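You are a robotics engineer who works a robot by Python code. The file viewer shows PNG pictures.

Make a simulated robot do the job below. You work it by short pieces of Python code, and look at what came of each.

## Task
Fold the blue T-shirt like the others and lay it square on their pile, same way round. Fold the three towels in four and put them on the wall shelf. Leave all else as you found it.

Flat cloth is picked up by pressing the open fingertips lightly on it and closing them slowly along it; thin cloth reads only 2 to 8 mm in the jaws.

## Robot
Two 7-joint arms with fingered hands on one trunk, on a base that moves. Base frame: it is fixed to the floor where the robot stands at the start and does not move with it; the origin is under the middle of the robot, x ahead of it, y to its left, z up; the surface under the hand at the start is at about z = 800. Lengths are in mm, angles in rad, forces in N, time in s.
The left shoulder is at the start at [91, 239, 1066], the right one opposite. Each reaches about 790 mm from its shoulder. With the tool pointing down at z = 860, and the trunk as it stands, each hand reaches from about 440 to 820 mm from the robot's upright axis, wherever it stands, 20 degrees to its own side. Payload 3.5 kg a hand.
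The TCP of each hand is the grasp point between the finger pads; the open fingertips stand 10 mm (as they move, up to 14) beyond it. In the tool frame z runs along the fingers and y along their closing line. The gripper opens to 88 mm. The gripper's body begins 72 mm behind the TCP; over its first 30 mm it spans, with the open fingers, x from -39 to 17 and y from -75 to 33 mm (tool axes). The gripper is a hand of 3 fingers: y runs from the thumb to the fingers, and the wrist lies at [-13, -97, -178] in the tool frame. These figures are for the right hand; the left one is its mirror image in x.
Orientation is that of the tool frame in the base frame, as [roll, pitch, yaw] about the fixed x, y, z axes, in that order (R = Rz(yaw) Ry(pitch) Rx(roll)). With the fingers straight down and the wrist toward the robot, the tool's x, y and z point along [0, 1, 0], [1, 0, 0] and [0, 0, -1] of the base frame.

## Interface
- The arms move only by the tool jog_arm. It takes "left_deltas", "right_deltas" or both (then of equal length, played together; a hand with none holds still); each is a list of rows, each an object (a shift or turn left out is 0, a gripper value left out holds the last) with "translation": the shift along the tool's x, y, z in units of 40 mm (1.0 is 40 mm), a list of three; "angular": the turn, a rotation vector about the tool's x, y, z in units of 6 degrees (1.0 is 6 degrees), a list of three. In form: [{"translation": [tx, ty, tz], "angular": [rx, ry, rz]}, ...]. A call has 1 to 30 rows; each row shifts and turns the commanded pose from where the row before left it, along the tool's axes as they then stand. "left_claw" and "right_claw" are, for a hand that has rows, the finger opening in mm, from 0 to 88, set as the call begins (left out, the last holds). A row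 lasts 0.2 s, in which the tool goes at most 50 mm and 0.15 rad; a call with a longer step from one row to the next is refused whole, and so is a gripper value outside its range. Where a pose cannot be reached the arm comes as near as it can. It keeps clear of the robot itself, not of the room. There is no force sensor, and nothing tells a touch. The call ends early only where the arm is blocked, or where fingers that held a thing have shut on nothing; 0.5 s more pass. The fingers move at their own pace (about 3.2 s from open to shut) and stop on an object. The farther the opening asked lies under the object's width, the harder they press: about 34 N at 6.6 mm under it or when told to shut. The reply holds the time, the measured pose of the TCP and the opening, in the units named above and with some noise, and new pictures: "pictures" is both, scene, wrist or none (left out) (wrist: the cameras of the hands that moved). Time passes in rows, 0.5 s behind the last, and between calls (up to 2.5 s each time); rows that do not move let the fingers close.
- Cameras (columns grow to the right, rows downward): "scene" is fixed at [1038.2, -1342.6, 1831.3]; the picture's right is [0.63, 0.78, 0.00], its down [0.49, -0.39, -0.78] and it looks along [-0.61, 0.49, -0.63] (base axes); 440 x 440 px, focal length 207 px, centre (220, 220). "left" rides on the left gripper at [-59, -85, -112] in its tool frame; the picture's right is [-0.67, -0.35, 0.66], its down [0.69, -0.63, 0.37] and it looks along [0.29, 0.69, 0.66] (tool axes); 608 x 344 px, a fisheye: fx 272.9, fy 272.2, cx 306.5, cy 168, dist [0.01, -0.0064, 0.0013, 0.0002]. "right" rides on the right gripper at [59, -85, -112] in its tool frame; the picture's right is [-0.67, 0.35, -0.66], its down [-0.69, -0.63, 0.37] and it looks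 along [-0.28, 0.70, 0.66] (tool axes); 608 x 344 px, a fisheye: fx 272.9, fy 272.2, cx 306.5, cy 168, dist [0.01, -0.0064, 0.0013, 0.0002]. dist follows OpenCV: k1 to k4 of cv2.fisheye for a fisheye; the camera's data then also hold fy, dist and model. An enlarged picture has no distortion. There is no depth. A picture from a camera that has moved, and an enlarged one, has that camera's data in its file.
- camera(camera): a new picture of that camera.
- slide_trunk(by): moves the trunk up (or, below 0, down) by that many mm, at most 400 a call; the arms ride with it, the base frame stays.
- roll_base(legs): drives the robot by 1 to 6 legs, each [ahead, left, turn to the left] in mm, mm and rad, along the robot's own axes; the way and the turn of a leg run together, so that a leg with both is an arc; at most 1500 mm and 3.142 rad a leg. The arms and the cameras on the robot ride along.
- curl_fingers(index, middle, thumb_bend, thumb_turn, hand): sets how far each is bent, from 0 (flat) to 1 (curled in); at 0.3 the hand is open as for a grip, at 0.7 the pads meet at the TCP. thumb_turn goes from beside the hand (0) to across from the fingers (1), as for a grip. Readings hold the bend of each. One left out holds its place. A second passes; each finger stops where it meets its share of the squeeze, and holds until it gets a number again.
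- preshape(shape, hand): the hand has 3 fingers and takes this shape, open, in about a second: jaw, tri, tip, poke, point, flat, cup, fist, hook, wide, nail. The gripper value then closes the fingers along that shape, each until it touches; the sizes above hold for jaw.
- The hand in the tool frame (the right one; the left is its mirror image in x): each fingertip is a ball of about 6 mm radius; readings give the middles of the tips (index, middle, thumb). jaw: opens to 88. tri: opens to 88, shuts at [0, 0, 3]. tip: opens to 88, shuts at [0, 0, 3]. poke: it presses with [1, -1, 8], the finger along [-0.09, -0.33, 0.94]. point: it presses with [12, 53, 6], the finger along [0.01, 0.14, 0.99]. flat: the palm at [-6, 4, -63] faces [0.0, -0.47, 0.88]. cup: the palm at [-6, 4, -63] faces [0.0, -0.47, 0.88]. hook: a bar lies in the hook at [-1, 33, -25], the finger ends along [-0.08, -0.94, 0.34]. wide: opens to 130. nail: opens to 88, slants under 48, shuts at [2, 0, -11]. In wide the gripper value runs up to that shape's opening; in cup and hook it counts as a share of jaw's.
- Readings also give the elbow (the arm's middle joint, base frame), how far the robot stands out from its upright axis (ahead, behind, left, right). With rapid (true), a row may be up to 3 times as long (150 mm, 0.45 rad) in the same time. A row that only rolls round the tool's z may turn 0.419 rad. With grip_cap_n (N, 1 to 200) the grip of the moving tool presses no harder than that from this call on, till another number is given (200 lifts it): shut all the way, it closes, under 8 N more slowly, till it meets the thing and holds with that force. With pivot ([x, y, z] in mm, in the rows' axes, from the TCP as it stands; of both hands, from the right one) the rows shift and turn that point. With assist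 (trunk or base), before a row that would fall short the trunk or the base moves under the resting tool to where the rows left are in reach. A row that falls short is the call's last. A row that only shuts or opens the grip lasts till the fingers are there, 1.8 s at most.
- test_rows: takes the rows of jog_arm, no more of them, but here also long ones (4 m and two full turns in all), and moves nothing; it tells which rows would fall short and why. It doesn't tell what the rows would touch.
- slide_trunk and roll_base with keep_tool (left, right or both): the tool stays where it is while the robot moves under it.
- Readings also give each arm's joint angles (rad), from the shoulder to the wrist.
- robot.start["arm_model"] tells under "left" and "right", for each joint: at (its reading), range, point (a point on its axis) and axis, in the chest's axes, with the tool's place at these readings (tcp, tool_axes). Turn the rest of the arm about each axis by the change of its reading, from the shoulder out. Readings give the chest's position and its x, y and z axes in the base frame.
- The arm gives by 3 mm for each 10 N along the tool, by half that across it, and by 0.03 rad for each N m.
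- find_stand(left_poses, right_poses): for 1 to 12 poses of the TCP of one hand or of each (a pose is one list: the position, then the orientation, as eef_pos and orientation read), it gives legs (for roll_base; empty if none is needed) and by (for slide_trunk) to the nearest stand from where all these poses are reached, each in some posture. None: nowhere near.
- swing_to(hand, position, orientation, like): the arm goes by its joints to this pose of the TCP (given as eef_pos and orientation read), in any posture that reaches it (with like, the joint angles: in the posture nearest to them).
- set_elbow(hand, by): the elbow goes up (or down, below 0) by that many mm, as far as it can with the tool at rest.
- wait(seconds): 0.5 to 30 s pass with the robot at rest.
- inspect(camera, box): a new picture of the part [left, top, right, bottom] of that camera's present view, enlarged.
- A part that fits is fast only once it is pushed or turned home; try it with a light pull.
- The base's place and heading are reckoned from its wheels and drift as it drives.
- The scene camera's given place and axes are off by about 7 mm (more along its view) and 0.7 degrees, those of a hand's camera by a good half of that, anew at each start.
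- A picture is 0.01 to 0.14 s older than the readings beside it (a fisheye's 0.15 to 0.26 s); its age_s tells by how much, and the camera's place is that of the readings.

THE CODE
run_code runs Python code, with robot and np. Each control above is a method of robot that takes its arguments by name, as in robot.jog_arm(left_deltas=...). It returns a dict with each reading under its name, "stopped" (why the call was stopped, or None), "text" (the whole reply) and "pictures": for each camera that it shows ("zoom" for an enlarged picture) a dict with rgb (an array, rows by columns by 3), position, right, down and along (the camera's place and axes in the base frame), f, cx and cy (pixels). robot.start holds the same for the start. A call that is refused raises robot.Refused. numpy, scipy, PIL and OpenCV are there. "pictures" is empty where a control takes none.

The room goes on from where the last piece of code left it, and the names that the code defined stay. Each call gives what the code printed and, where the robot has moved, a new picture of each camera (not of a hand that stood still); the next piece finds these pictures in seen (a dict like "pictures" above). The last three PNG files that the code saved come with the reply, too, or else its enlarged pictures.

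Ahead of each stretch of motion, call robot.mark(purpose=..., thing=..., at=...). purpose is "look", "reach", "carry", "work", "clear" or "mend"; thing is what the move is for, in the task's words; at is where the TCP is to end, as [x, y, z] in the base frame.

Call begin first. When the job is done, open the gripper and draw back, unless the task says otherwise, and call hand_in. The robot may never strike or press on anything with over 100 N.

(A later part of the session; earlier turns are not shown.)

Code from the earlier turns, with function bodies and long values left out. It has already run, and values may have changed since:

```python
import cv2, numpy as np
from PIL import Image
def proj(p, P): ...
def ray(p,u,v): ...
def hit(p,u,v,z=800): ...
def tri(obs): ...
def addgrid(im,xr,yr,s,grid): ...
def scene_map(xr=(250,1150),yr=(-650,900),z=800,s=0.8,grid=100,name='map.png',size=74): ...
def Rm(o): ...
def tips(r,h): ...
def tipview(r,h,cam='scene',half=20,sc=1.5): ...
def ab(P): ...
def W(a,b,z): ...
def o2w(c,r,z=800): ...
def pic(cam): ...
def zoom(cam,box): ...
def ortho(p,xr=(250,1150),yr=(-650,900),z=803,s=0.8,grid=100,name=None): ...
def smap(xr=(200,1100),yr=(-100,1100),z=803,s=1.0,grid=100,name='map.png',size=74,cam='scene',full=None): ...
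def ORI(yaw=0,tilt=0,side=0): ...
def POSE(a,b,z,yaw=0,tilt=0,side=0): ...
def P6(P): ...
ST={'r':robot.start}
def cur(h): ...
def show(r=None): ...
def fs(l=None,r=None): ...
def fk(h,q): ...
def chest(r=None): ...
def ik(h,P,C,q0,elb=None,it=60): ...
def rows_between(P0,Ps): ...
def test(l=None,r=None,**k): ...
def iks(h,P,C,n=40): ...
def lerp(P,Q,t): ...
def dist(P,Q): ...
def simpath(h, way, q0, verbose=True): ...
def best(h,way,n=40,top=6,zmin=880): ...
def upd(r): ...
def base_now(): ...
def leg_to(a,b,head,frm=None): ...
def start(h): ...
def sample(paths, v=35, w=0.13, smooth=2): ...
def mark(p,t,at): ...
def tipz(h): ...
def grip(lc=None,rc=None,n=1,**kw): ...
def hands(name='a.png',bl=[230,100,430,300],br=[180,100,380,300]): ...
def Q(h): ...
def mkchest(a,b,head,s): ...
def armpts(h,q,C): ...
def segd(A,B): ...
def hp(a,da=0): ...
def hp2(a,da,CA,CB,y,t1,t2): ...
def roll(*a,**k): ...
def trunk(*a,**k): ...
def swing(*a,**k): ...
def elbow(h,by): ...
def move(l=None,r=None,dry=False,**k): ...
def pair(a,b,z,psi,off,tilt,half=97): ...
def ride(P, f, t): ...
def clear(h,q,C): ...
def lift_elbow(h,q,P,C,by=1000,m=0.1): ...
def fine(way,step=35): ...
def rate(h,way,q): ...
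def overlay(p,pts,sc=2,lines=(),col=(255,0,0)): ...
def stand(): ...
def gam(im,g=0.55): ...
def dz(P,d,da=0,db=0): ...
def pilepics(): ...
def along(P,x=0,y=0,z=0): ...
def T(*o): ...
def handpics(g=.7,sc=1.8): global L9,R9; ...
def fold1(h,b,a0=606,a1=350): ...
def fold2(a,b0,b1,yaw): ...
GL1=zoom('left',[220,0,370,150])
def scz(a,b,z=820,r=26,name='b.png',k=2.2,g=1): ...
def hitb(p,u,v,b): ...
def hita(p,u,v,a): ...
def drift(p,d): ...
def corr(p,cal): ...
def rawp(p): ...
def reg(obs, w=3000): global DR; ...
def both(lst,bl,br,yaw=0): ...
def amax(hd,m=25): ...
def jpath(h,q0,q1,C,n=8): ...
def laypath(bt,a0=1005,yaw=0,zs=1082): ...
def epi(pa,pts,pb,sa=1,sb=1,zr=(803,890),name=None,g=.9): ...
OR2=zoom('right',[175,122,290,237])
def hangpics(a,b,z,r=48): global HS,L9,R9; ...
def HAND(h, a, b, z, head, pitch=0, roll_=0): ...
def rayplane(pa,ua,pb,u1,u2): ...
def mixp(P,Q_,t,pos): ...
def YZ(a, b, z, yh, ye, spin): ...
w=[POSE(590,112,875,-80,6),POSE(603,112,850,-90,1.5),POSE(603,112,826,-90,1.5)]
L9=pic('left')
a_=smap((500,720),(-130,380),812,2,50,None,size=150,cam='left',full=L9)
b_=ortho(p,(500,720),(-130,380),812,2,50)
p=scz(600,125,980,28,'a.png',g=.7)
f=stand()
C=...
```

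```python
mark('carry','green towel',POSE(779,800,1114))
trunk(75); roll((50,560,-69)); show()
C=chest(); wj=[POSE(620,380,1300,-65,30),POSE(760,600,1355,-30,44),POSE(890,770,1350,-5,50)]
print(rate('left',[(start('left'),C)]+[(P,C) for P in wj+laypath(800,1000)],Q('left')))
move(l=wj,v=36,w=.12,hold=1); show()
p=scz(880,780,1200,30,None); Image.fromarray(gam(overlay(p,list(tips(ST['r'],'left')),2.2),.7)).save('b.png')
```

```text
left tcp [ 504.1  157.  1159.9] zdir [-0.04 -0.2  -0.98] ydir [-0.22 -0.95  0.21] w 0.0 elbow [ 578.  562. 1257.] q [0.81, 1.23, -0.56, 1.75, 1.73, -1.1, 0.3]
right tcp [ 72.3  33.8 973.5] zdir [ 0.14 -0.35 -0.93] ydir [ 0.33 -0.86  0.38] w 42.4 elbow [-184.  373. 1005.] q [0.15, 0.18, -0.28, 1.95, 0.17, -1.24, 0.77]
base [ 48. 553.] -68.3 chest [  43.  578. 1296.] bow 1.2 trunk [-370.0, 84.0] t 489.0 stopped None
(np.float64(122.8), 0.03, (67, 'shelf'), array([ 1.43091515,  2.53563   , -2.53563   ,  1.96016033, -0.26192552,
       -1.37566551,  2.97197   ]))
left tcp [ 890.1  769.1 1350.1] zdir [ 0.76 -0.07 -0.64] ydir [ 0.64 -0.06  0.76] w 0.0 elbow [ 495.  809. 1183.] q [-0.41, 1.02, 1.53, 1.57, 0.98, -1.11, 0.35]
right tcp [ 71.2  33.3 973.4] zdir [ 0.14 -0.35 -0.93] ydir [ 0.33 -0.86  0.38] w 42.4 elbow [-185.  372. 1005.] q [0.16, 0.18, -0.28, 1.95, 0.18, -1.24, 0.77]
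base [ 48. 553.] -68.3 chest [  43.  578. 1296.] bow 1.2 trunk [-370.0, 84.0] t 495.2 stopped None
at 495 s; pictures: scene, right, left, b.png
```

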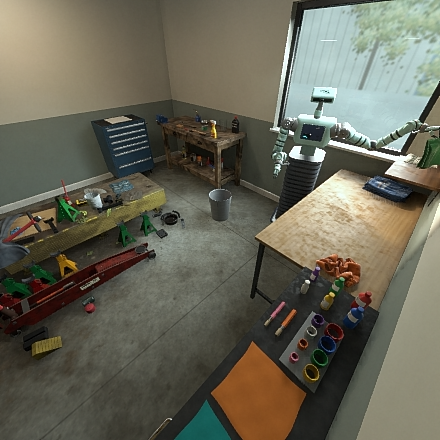

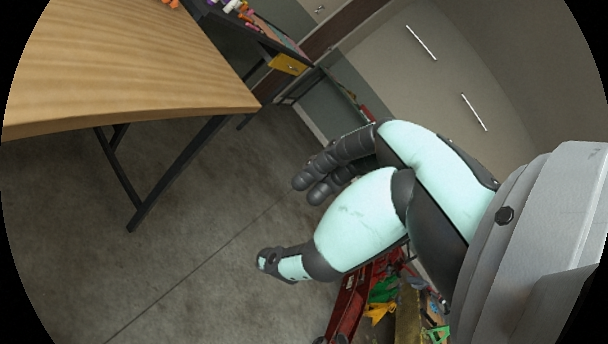

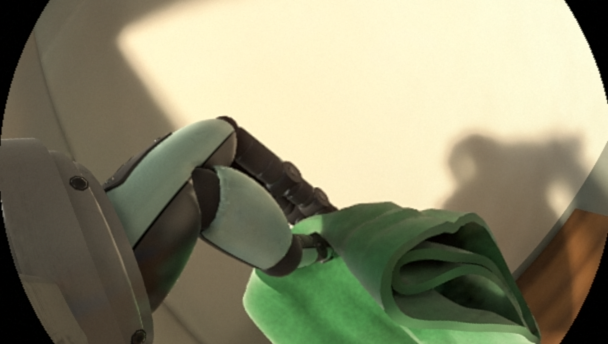

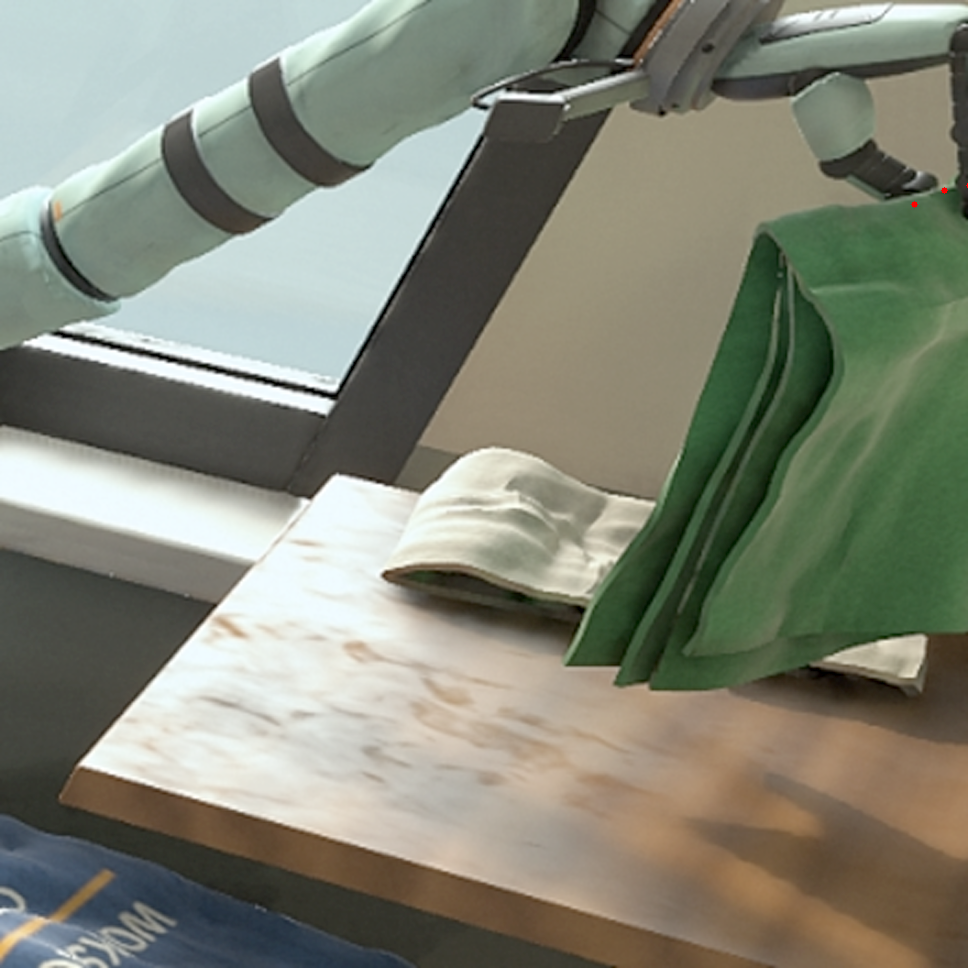

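```python
def laypath2(bt,a0=1000,zs=1082):
    return [POSE(a0-20,bt-3,zs+250,0,50),POSE(a0,bt,zs+232,0,50),POSE(a0-35,bt,zs+203,0,50),POSE(a0-75,bt,zs+175,0,52),POSE(860,bt,zs+118,0,54),POSE(808,bt,zs+66,0,56),POSE(775,bt,zs+32,0,58)]
lp=laypath2(793)
move(l=lp[:5],v=[24,14,13,16,18]); p=scz(880,780,1130,24,'a.png',g=.7)
move(l=lp[5:],v=[18,12]); show(); print(tipz('left'))
p=scz(860,760,1100,24,'b.png',g=.7)
```

```text
left tcp [ 773.8  792.  1114.7] zdir [ 0.85 -0.   -0.53] ydir [ 0.53 -0.    0.85] w 0.0 elbow [ 299.  787. 1037.] q [-0.46, 0.19, 1.33, 1.93, 0.7, -0.37, 0.04]
right tcp [ 71.1  33.7 973.5] zdir [ 0.14 -0.35 -0.93] ydir [ 0.33 -0.86  0.38] w 42.4 elbow [-184.  372. 1005.] q [0.16, 0.18, -0.28, 1.95, 0.17, -1.24, 0.77]
base [ 48. 553.] -68.3 chest [  41.  578. 1296.] bow 1.1 trunk [-370.0, 84.0] t 504.9 stopped None
[[774.7, 786.9, 1112.9], [780.1, 801.4, 1114.3], [767.6, 800.7, 1102.0]]
at 505 s; pictures: scene, left, a.png, b.png
```

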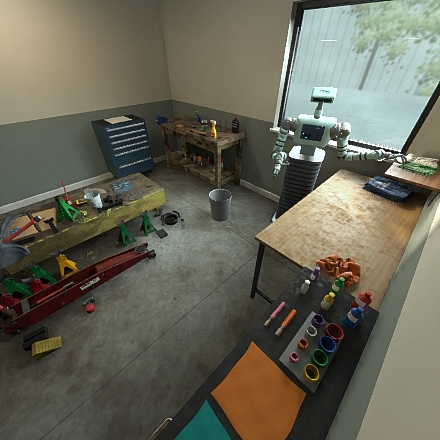

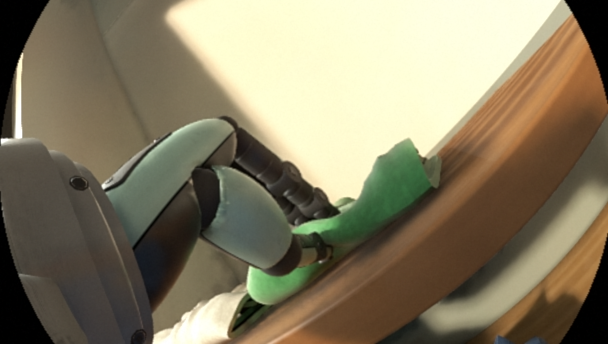

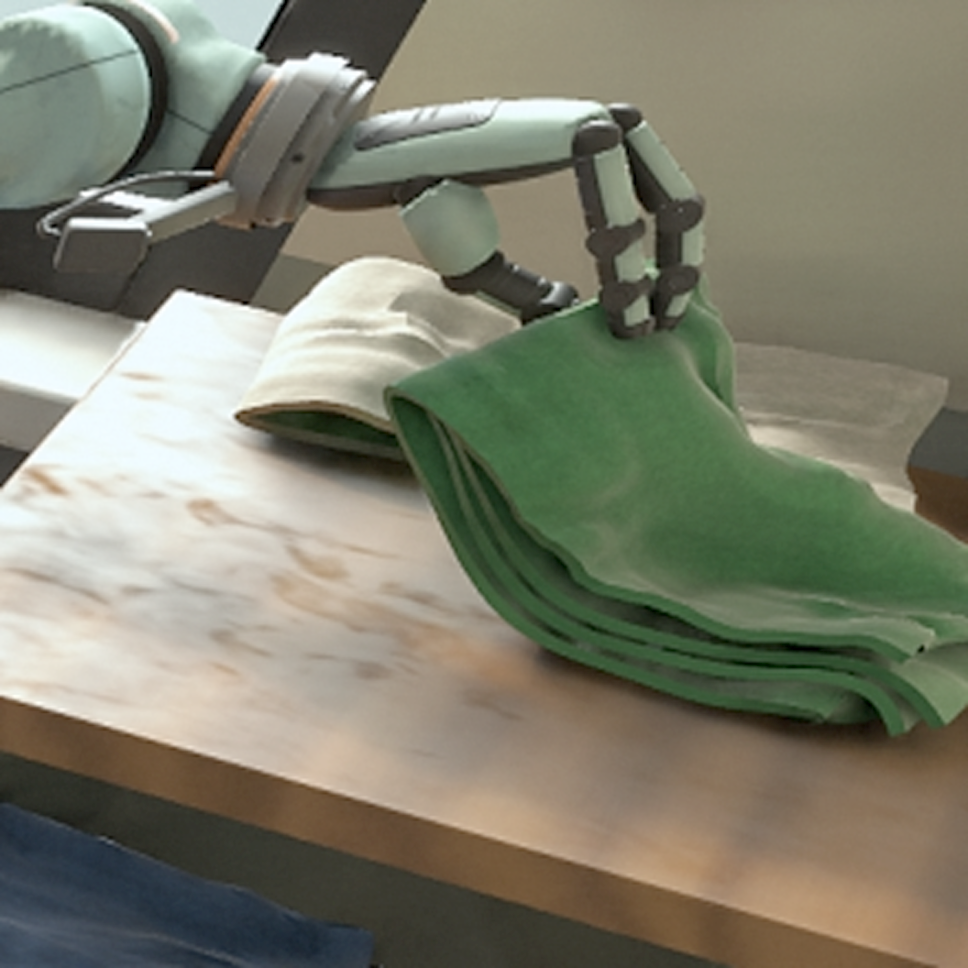

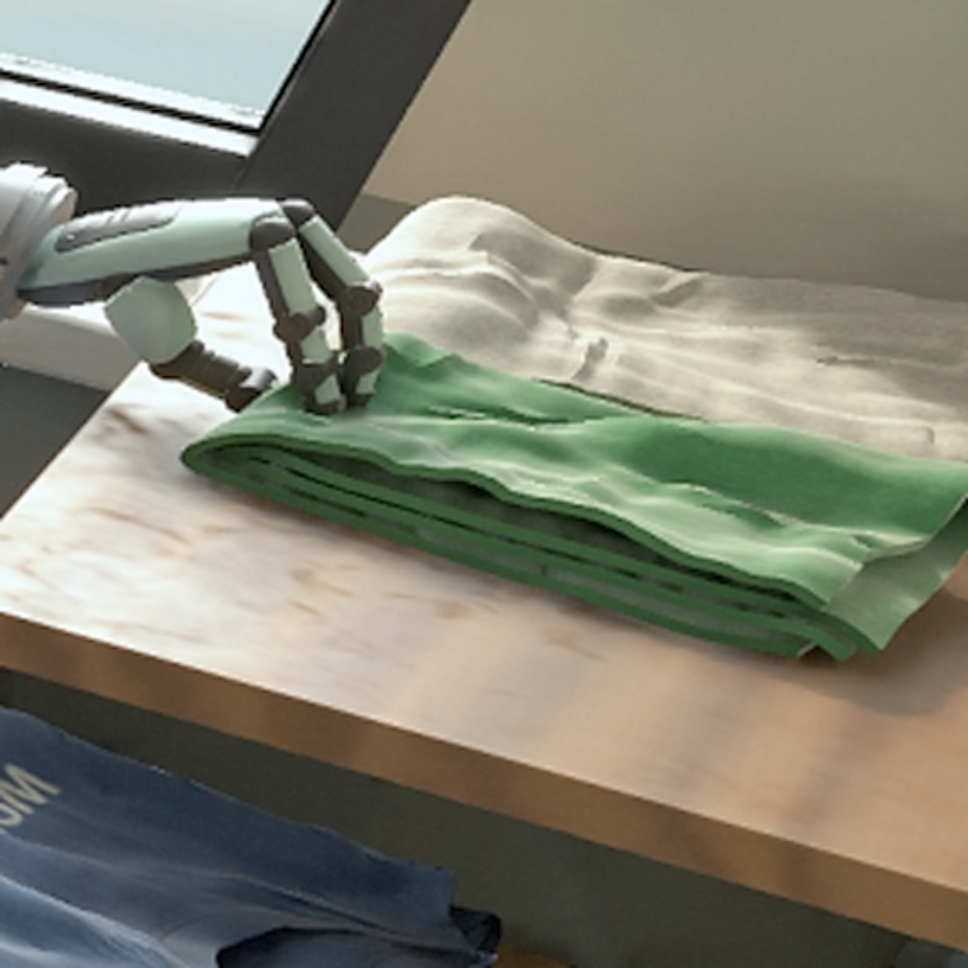

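```python
mark('clear','green towel',POSE(640,700,1200))
move(l=[POSE(773,793,1117,0,58),POSE(752,793,1118,0,56),POSE(712,790,1127,0,52),POSE(670,740,1170,-20,38),POSE(660,600,1210,-50,22)],v=[.8,8,16,28,32],lc=34); show()
p=scz(860,760,1100,24,'b.png',g=.7); handpics(.9)
```

```text
left tcp [ 659.   599.  1210.3] zdir [ 0.24 -0.29 -0.93] ydir [ 0.59 -0.71  0.37] w 34.9 elbow [ 390.  896. 1190.] q [-0.87, 0.76, 1.35, 2.23, 1.81, -1.31, 0.37]
right tcp [ 71.1  33.9 973.7] zdir [ 0.14 -0.35 -0.92] ydir [ 0.33 -0.86  0.38] w 42.4 elbow [-184.  372. 1005.] q [0.16, 0.18, -0.28, 1.95, 0.17, -1.24, 0.77]
base [ 48. 553.] -68.3 chest [  42.  579. 1296.] bow 1.1 trunk [-370.0, 84.0] t 510.1 stopped None
at 510 s; pictures: scene, left, b.png, c.png
```

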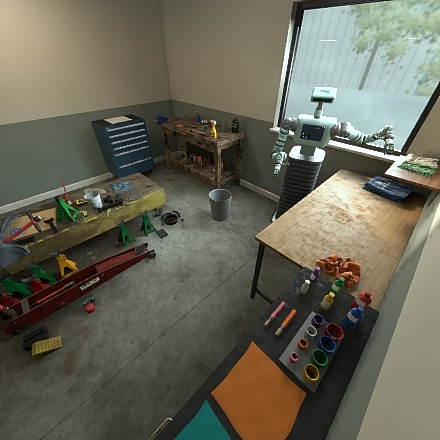

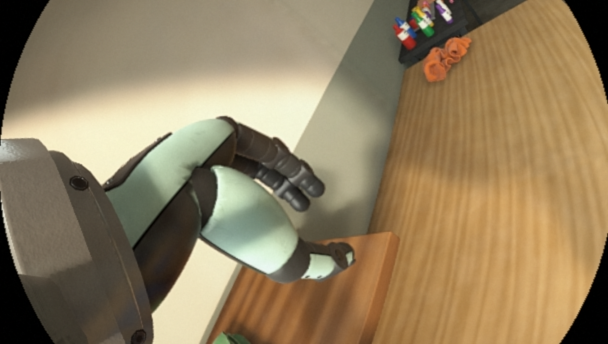

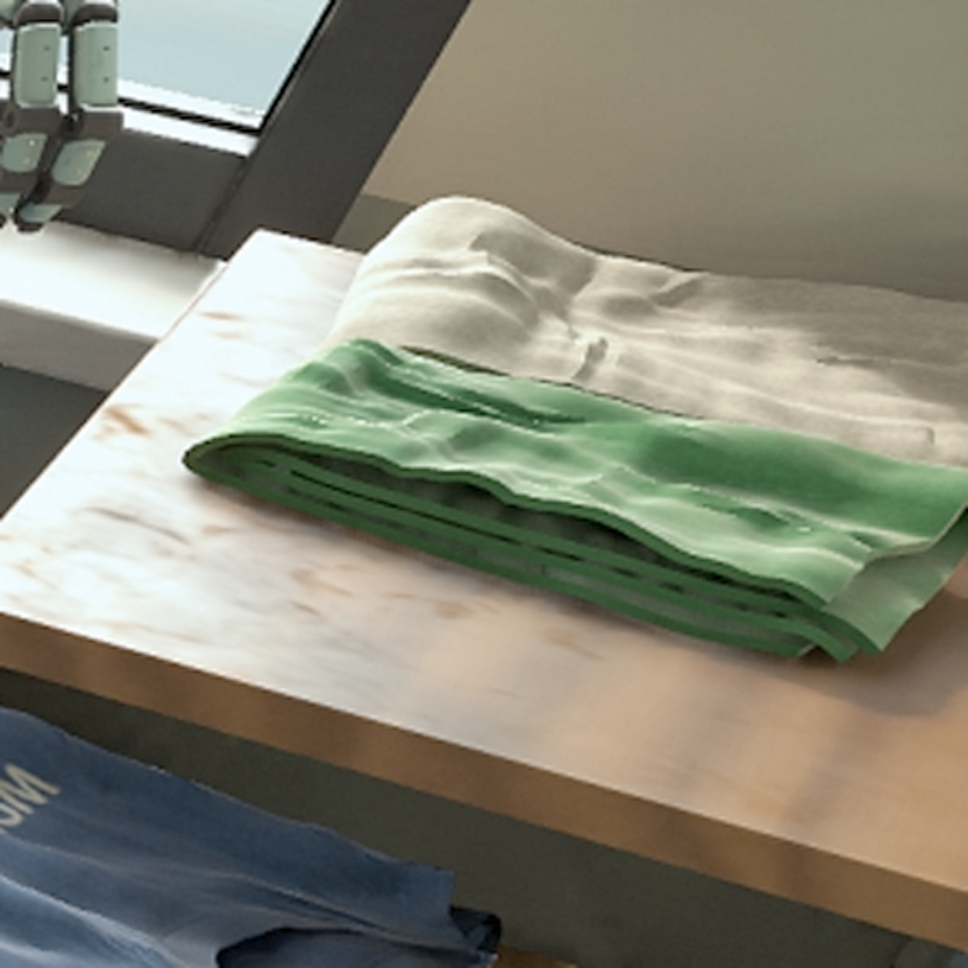

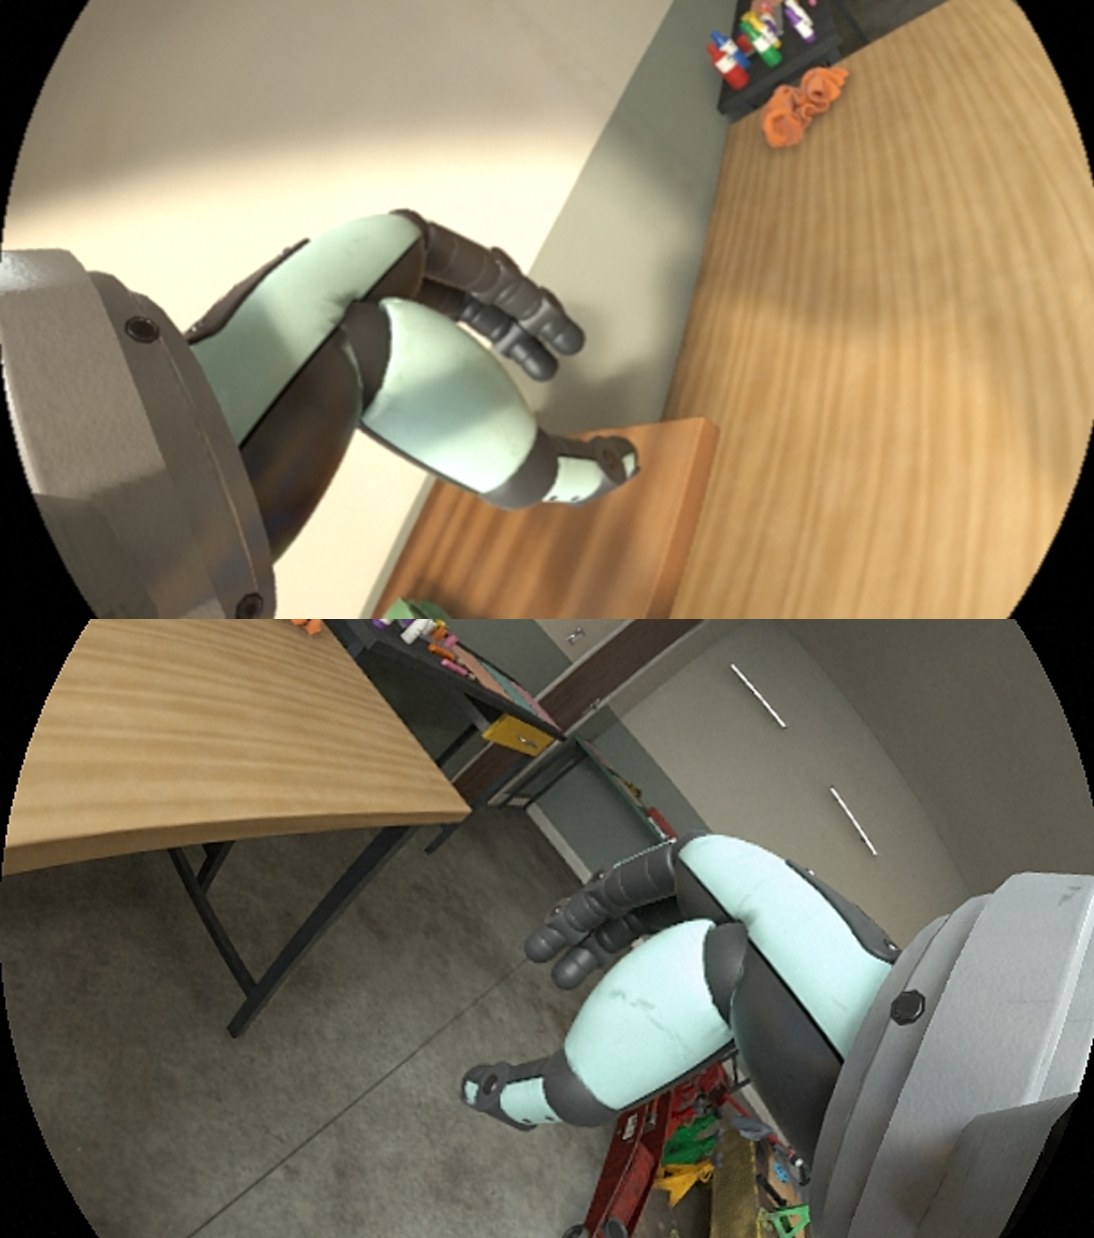

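```python
OL5=zoom('left',[412,28,476,92]); Os5=scz(850,-250,815,9,None)
Image.fromarray(np.hstack([gam(OL5['rgb'],1.1),gam(cv2.resize(Os5['rgb'],(608,608),interpolation=cv2.INTER_CUBIC),.7)])).save('a.png')
epi(OR2,[(724-608,90),(770-608,143),(865-608,108),(830-608,76),(788-608,153),(850-608,184),(795-608,292),(878-608,218)],Os5,1.2,1.66,zr=(803,870),name='b.png',g=.75);
print(T((OR2,724-608,90),(GL1,790/1.5,230/1.5)))
```

```text
([870.0, -225.0, 801.0], 4.1)
at 510 s; pictures: a.png, b.png
```

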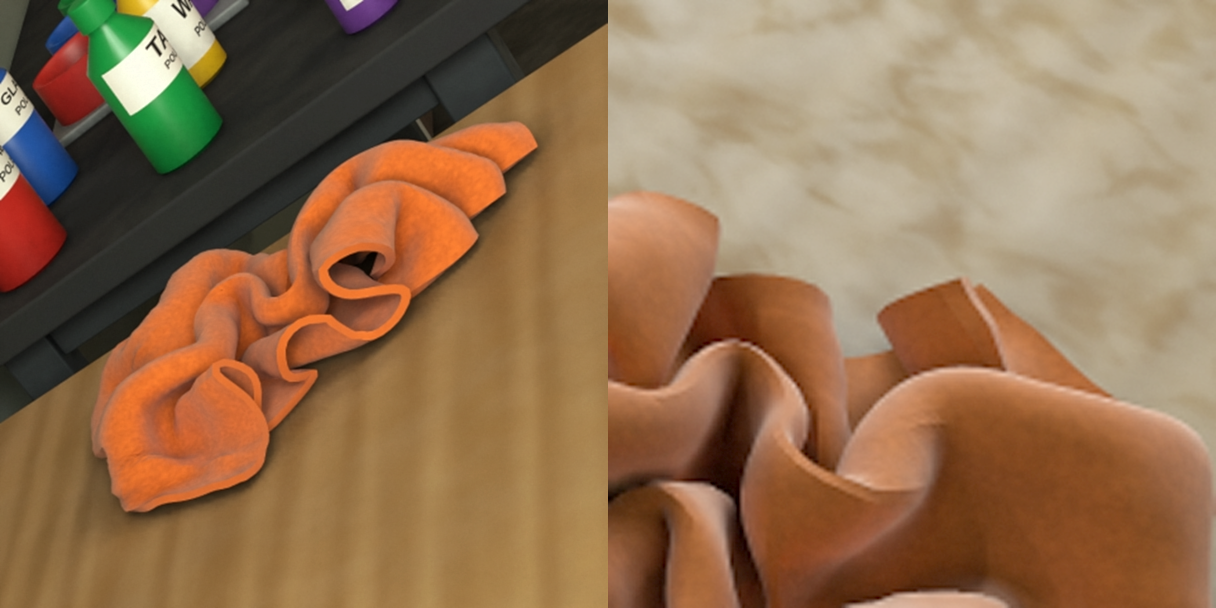

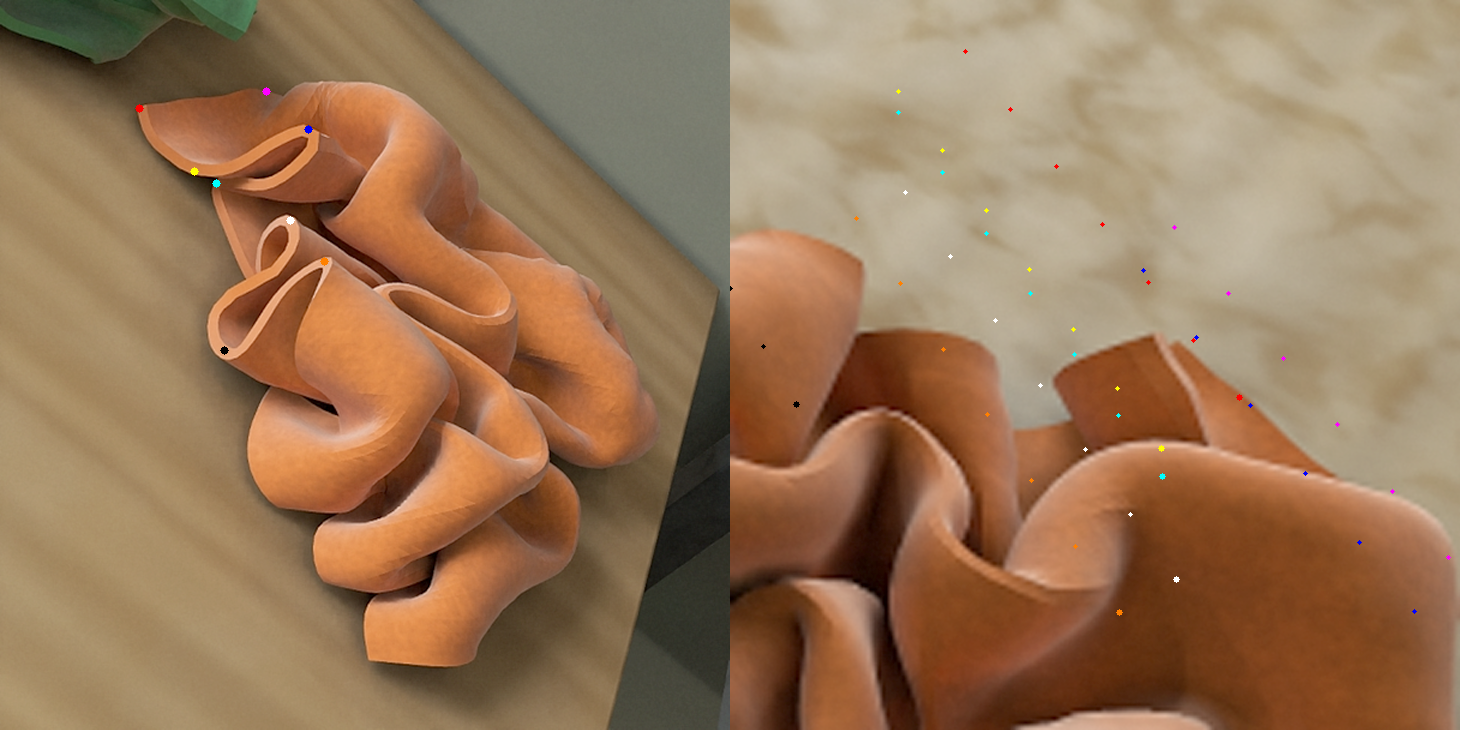

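```python
mark('reach','orange towel',POSE(872,-248,813))
trunk(-75); show(); assert ab(cur('left')[0])[2]>1120
roll((58,-85,-75)); show(); C=chest()
w=[POSE(790,-170,980,-52,22),POSE(845,-215,880,-50,22),POSE(870,-246,818,-50,24)]
print(rate('left',[(start('left'),C)]+[(P,C) for P in w],Q('left'))); simpath('left',[(start('left'),C)]+[(P,C) for P in w],Q('left'))
L10=pic('left'); u,v=proj(L10,W(865,-240,815)); OL6=zoom('left',[u-45,max(v-45,0),u+45,max(v-45,0)+90]); Image.fromarray(OL6['rgb']).save('a.png')
```

```text
left tcp [ 659.7  598.1 1136.4] zdir [ 0.24 -0.29 -0.93] ydir [ 0.6  -0.71  0.37] w 34.9 elbow [ 364.  915. 1194.] q [-1.16, 0.77, 1.35, 2.23, 1.84, -0.93, 0.22]
right tcp [ 71.9  33.  899.5] zdir [ 0.14 -0.35 -0.92] ydir [ 0.33 -0.86  0.38] w 42.4 elbow [-123.  411.  922.] q [0.11, -0.08, -0.11, 2.0, 0.14, -1.19, 0.44]
base [ 48. 553.] -68.3 chest [  47.  565. 1222.] bow 3.8 trunk [-295.0, 159.0] t 511.5 stopped None
left tcp [ 665.4  -90.4 1135.5] zdir [ 0.21 -0.31 -0.93] ydir [ 0.52 -0.77  0.37] w 34.9 elbow [ 405.  256. 1193.] q [-1.16, 0.77, 1.35, 2.23, 1.84, -0.93, 0.22]
right tcp [  21.2 -590.5  897.9] zdir [ 0.1  -0.37 -0.93] ydir [ 0.24 -0.89  0.38] w 42.4 elbow [-132. -194.  922.] q [0.11, -0.08, -0.11, 2.0, 0.14, -1.19, 0.44]
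base [ 54. -72.] -74.9 chest [  53.  -59. 1222.] bow 3.9 trunk [-298.0, 157.0] t 515.6 stopped None
(np.float64(0.6), 0.03, (68, 'table'), array([ 0.0833506 ,  0.81854099,  0.49072363,  0.80520146,  1.69747835,
       -0.54385123, -0.85520707]))
  left [ 665.  -90. 1136.] q [-1.12  0.78  1.35  2.23  1.83 -0.97  0.24] elb [ 409.  256. 1184.] margin 0.03 err 0.1
  left [ 790. -170.  980.] q [-0.6   0.94  0.74  1.7   1.4  -0.72  0.1 ] elb [ 497.  160. 1098.] margin 0.08 err 0.0
  left [ 845. -215.  880.] q [-0.23  0.92  0.47  1.24  1.44 -0.56 -0.26] elb [ 520.   75. 1051.] margin 0.62 err 0.1
  left [ 870. -246.  818.] q [ 0.08  0.82  0.48  0.81  1.7  -0.54 -0.86] elb [ 524.   -6. 1025.] margin 0.77 err 0.4
at 516 s; pictures: scene, right, left, a.png
```

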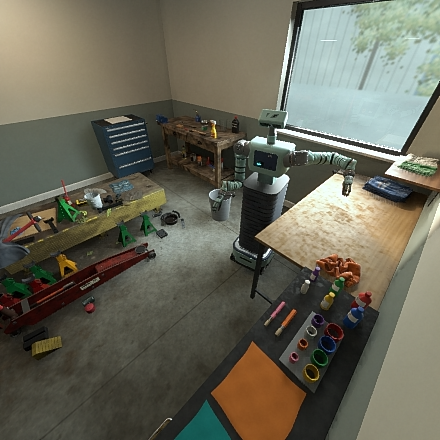

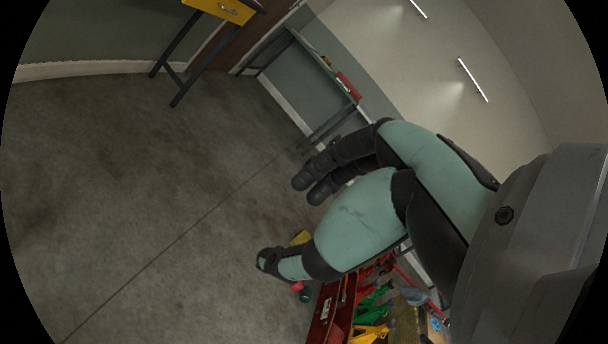

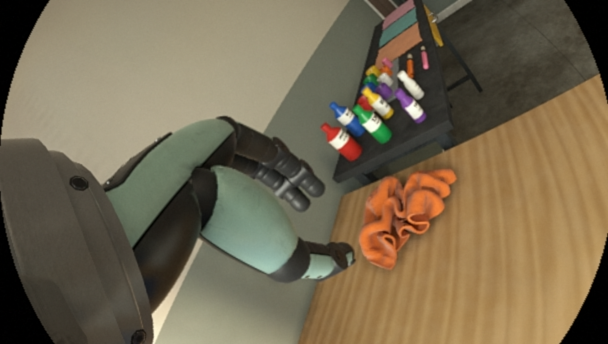

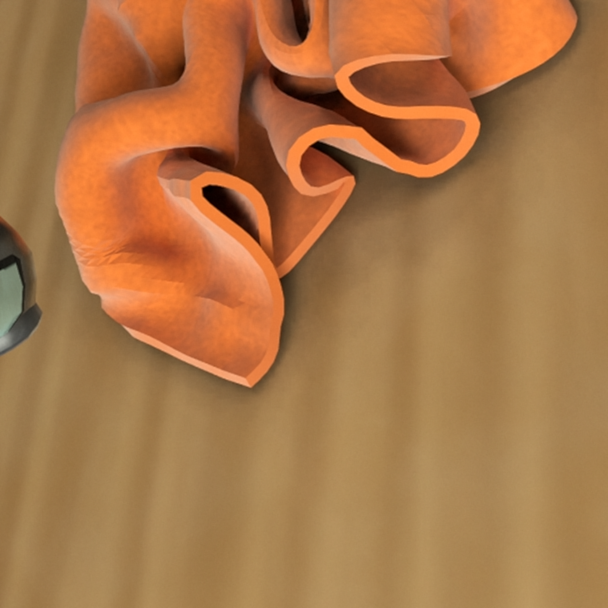

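```python
move(l=[POSE(770,-155,990,-52,22),POSE(825,-195,872,-50,24)],v=[35,25],rc=None,lc=44); show()
L11=pic('left'); u,v=proj(L11,W(868,-245,815)); OL7=zoom('left',[u-75,v-85,u+75,v+65])
epi(OL6,[(252,383),(272,340),(278,300),(262,258),(205,200),(190,358),(128,328)],OL7,1.2,1.2,zr=(800,870),name='a.png',g=1);
```

```text
left tcp [ 824.7 -194.3  871.6] zdir [ 0.26 -0.31 -0.91] ydir [ 0.59 -0.7   0.4 ] w 42.8 elbow [ 482.   82. 1015.] q [-0.25, 0.73, 0.67, 1.36, 1.38, -0.68, -0.34]
right tcp [  21.4 -590.5  897.9] zdir [ 0.1  -0.37 -0.93] ydir [ 0.24 -0.89  0.38] w 42.4 elbow [-133. -194.  922.] q [0.11, -0.08, -0.11, 2.0, 0.14, -1.19, 0.44]
base [ 54. -72.] -74.9 chest [  54.  -59. 1222.] bow 3.9 trunk [-298.0, 157.0] t 518.3 stopped None
at 518 s; pictures: scene, left, a.png
```

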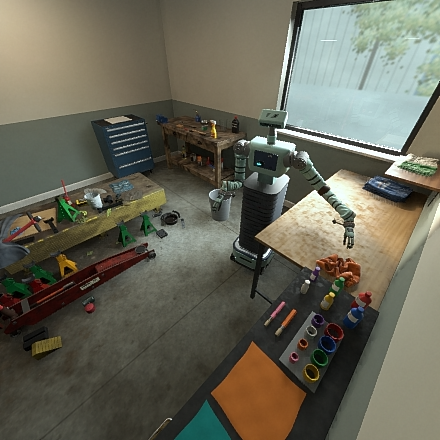

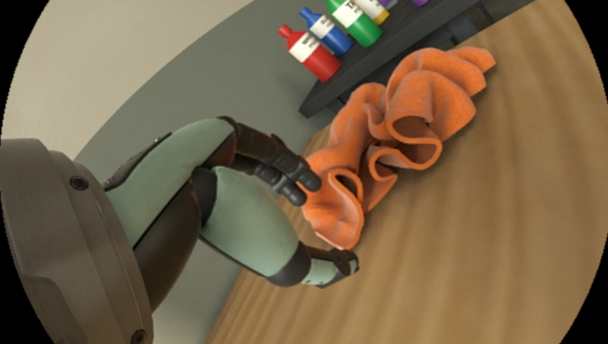

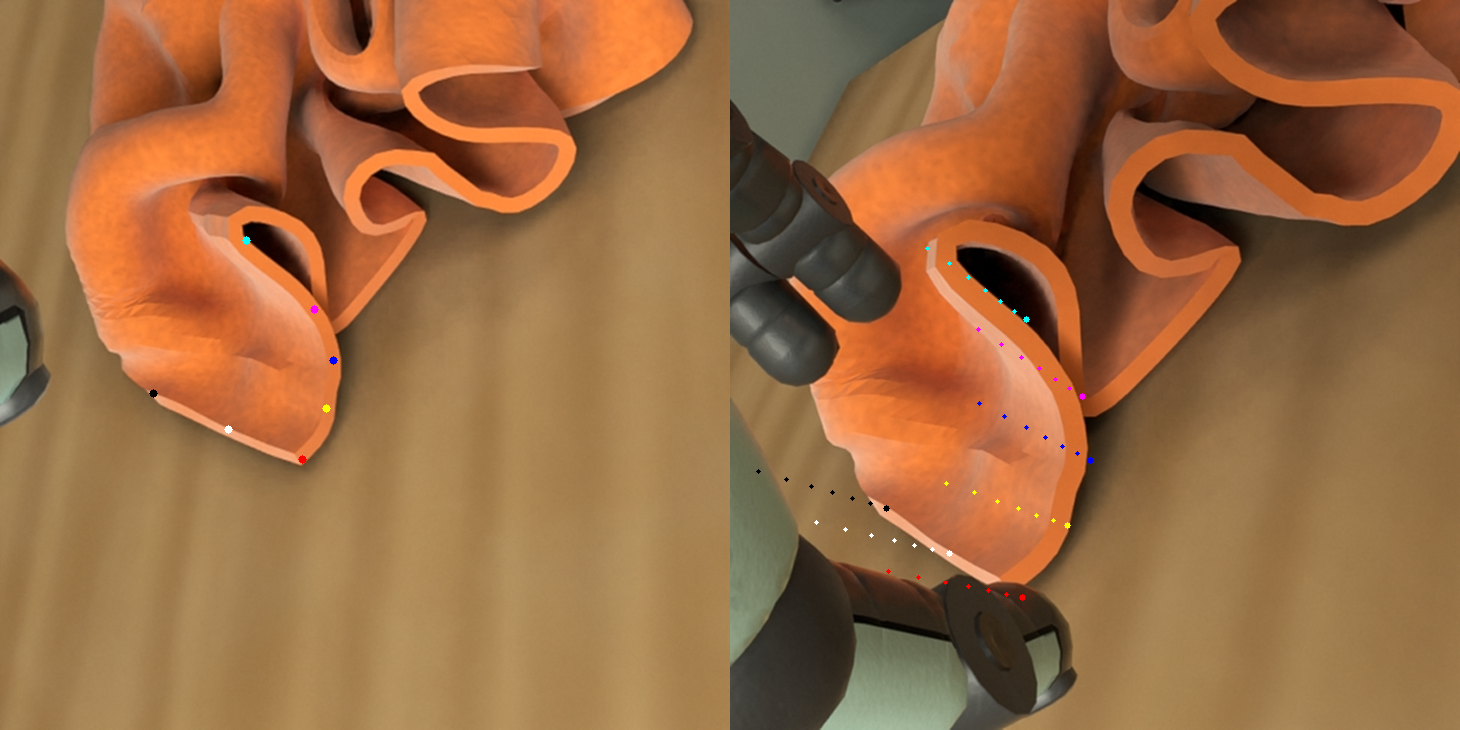

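```python
for n,(u,v,z) in dict(tip=(252,383,809),y=(272,340,807),b=(278,300,812),m=(262,258,826),c=(205,200,848),far=(190,358,807),far2=(128,328,805),ret=(283,272,806),ret2=(350,182,808)).items(): print(n,ab(hit(OL6,u,v,z)).round())
Os6=scz(850,-245,815,7,None)
epi(OL7,[(1008-730,590),(1060-730,524),(1077-730,455),(1050-730,375),(950-730,262),(1040-730,235),(1090-730,410)] and [((u-730)/1.2,v/1.2) for u,v in [(1008,590),(1060,524),(1077,455),(1050,375),(950,262),(1040,240),(1090,410)]],Os6,1.2,1.66,zr=(800,870),name='a.png',g=.75);
```

```text
tip [ 872. -206.  809.]
y [ 868. -222.  807.]
b [ 864. -233.  812.]
m [ 861. -241.  826.]
c [ 869. -252.  848.]
far [ 901. -217.  807.]
far2 [ 933. -230.  805.]
ret [ 867. -246.  806.]
ret2 [ 843. -276.  808.]
at 518 s; pictures: a.png
```

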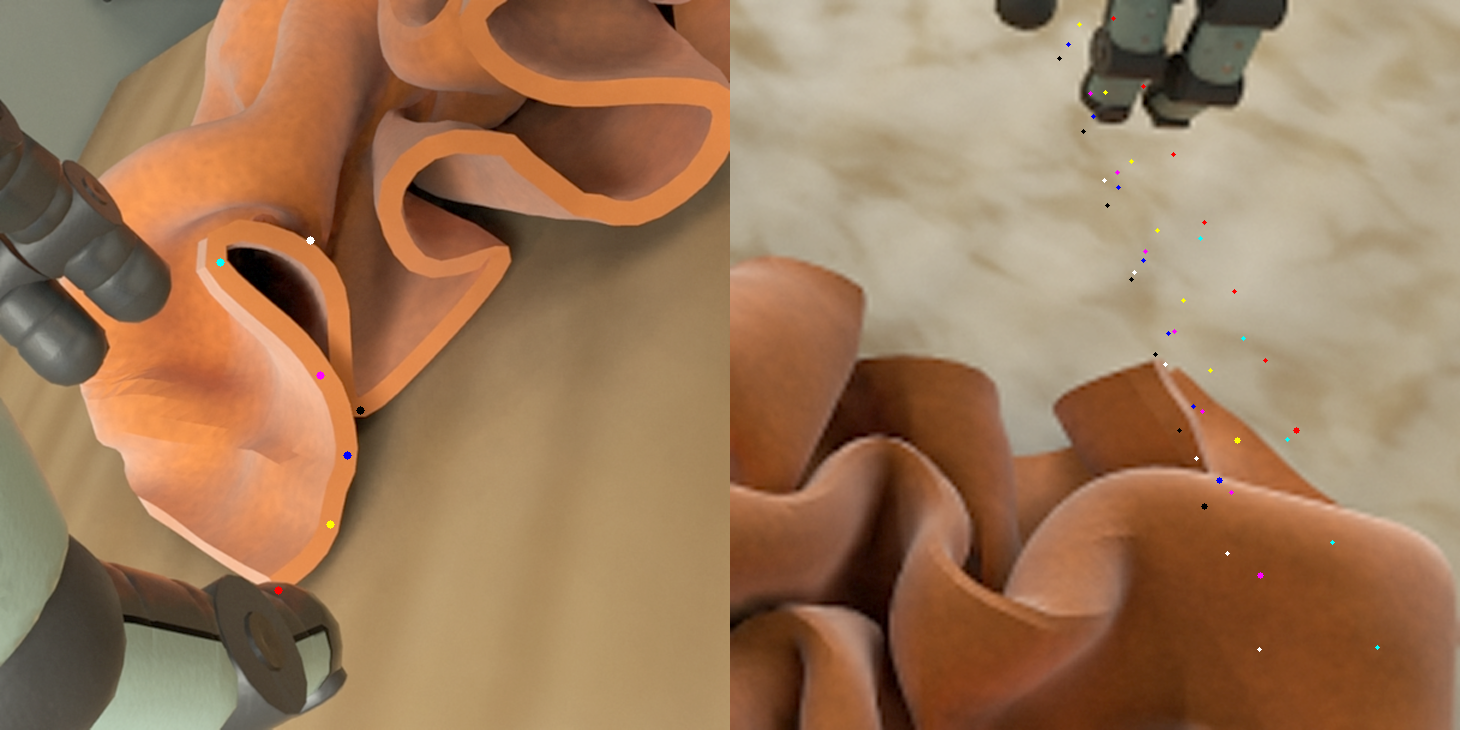

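```python
import inspect as _ins
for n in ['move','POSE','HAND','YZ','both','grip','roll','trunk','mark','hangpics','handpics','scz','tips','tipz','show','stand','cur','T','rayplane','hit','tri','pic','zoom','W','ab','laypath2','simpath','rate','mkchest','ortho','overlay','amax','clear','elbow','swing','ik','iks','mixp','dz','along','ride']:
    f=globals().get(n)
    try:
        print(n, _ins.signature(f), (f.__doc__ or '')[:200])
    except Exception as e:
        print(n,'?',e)
show()
```

```text
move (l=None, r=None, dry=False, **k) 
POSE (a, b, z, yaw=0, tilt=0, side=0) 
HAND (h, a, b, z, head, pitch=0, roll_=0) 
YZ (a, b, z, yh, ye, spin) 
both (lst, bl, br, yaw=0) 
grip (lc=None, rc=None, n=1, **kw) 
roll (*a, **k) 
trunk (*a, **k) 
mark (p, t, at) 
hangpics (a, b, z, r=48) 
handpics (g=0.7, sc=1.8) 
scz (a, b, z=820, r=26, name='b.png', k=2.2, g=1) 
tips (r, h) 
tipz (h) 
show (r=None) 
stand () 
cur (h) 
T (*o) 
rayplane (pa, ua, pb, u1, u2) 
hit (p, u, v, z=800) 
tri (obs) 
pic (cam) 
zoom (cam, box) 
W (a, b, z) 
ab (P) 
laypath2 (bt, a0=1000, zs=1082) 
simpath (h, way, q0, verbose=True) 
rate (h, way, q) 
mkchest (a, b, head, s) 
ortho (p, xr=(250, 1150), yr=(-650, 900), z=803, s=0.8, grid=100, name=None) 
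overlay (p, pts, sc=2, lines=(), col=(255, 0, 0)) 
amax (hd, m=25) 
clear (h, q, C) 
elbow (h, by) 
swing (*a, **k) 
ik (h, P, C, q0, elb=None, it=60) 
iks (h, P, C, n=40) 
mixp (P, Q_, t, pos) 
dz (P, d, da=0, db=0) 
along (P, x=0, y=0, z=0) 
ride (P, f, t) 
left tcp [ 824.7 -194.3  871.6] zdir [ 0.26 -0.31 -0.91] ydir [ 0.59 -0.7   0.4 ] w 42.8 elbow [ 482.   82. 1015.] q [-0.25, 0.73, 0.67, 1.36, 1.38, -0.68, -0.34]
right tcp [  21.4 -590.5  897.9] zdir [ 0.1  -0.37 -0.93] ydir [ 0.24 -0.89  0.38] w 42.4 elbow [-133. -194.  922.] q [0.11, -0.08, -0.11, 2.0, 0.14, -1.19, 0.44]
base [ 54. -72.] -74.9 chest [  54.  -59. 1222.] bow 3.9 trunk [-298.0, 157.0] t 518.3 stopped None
at 518 s; pictures: none, as the robot has not moved
```

```python
from PIL import Image
S=pic('scene'); Lp=pic('left')
Image.fromarray(S['rgb']).resize((880,880),Image.LANCZOS).save('a.png')
Image.fromarray(Lp['rgb']).resize((1216,688),Image.LANCZOS).save('c.png')
z_=scz(850,-320,820,r=40,name='b.png')
```

```text
at 518 s; pictures: a.png, c.png, b.png
```

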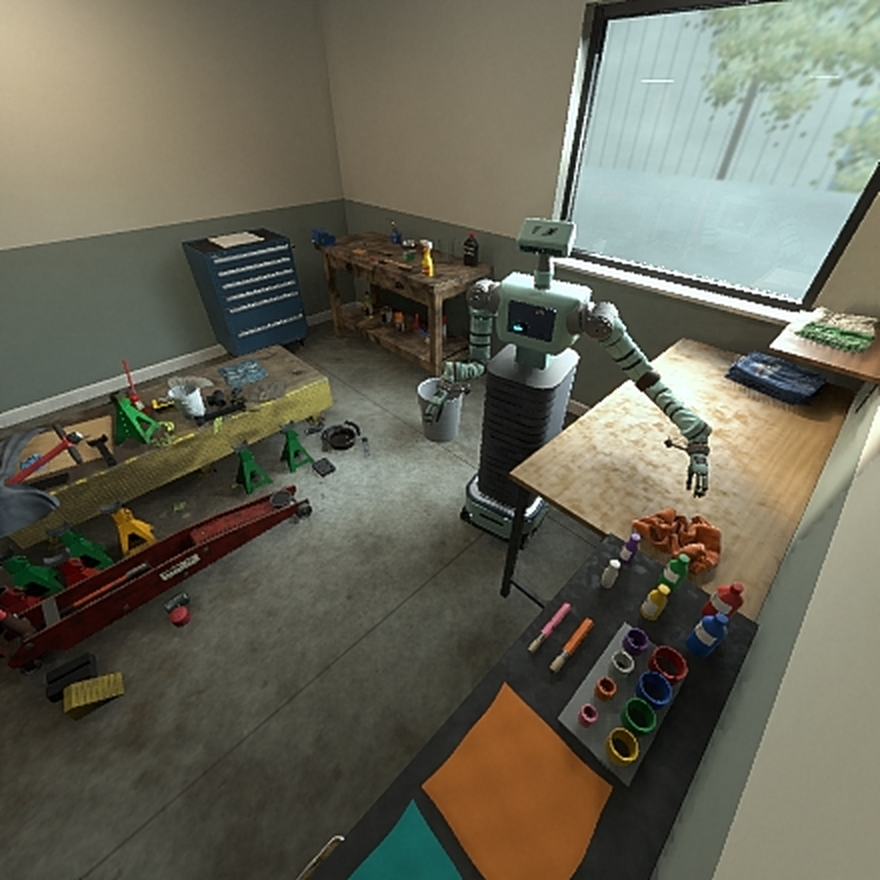

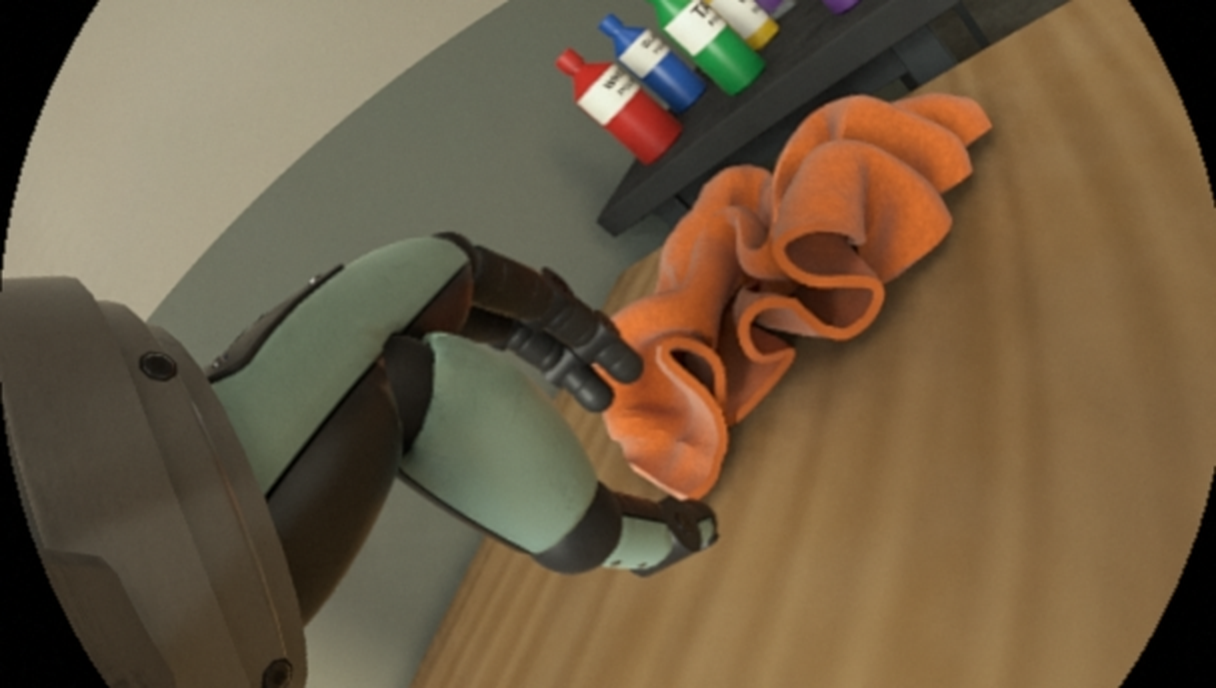

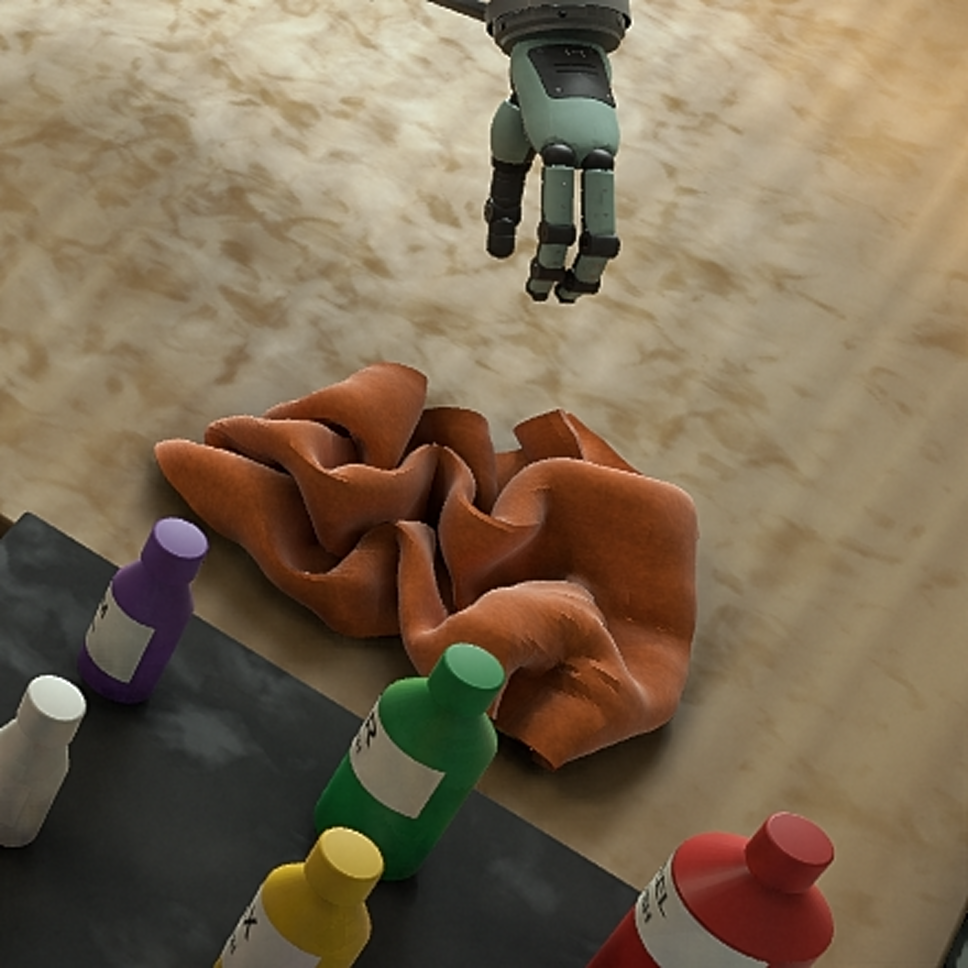

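```python
Z=zoom('left',[285,150,405,270])
pts=[W(872,-206,809),W(868,-222,807),W(864,-233,812),W(861,-241,826),W(869,-252,848),W(867,-246,806),W(901,-217,807),W(933,-230,807),W(890,-240,808)]
print(Z['rgb'].shape)
Image.fromarray(overlay(Z,pts,sc=2)).save('a.png')
print(tipz('left'))
```

```text
(608, 608, 3)
[[837.9, -218.4, 880.0], [849.7, -208.6, 880.0], [808.4, -175.4, 857.8]]
at 518 s; pictures: a.png
```

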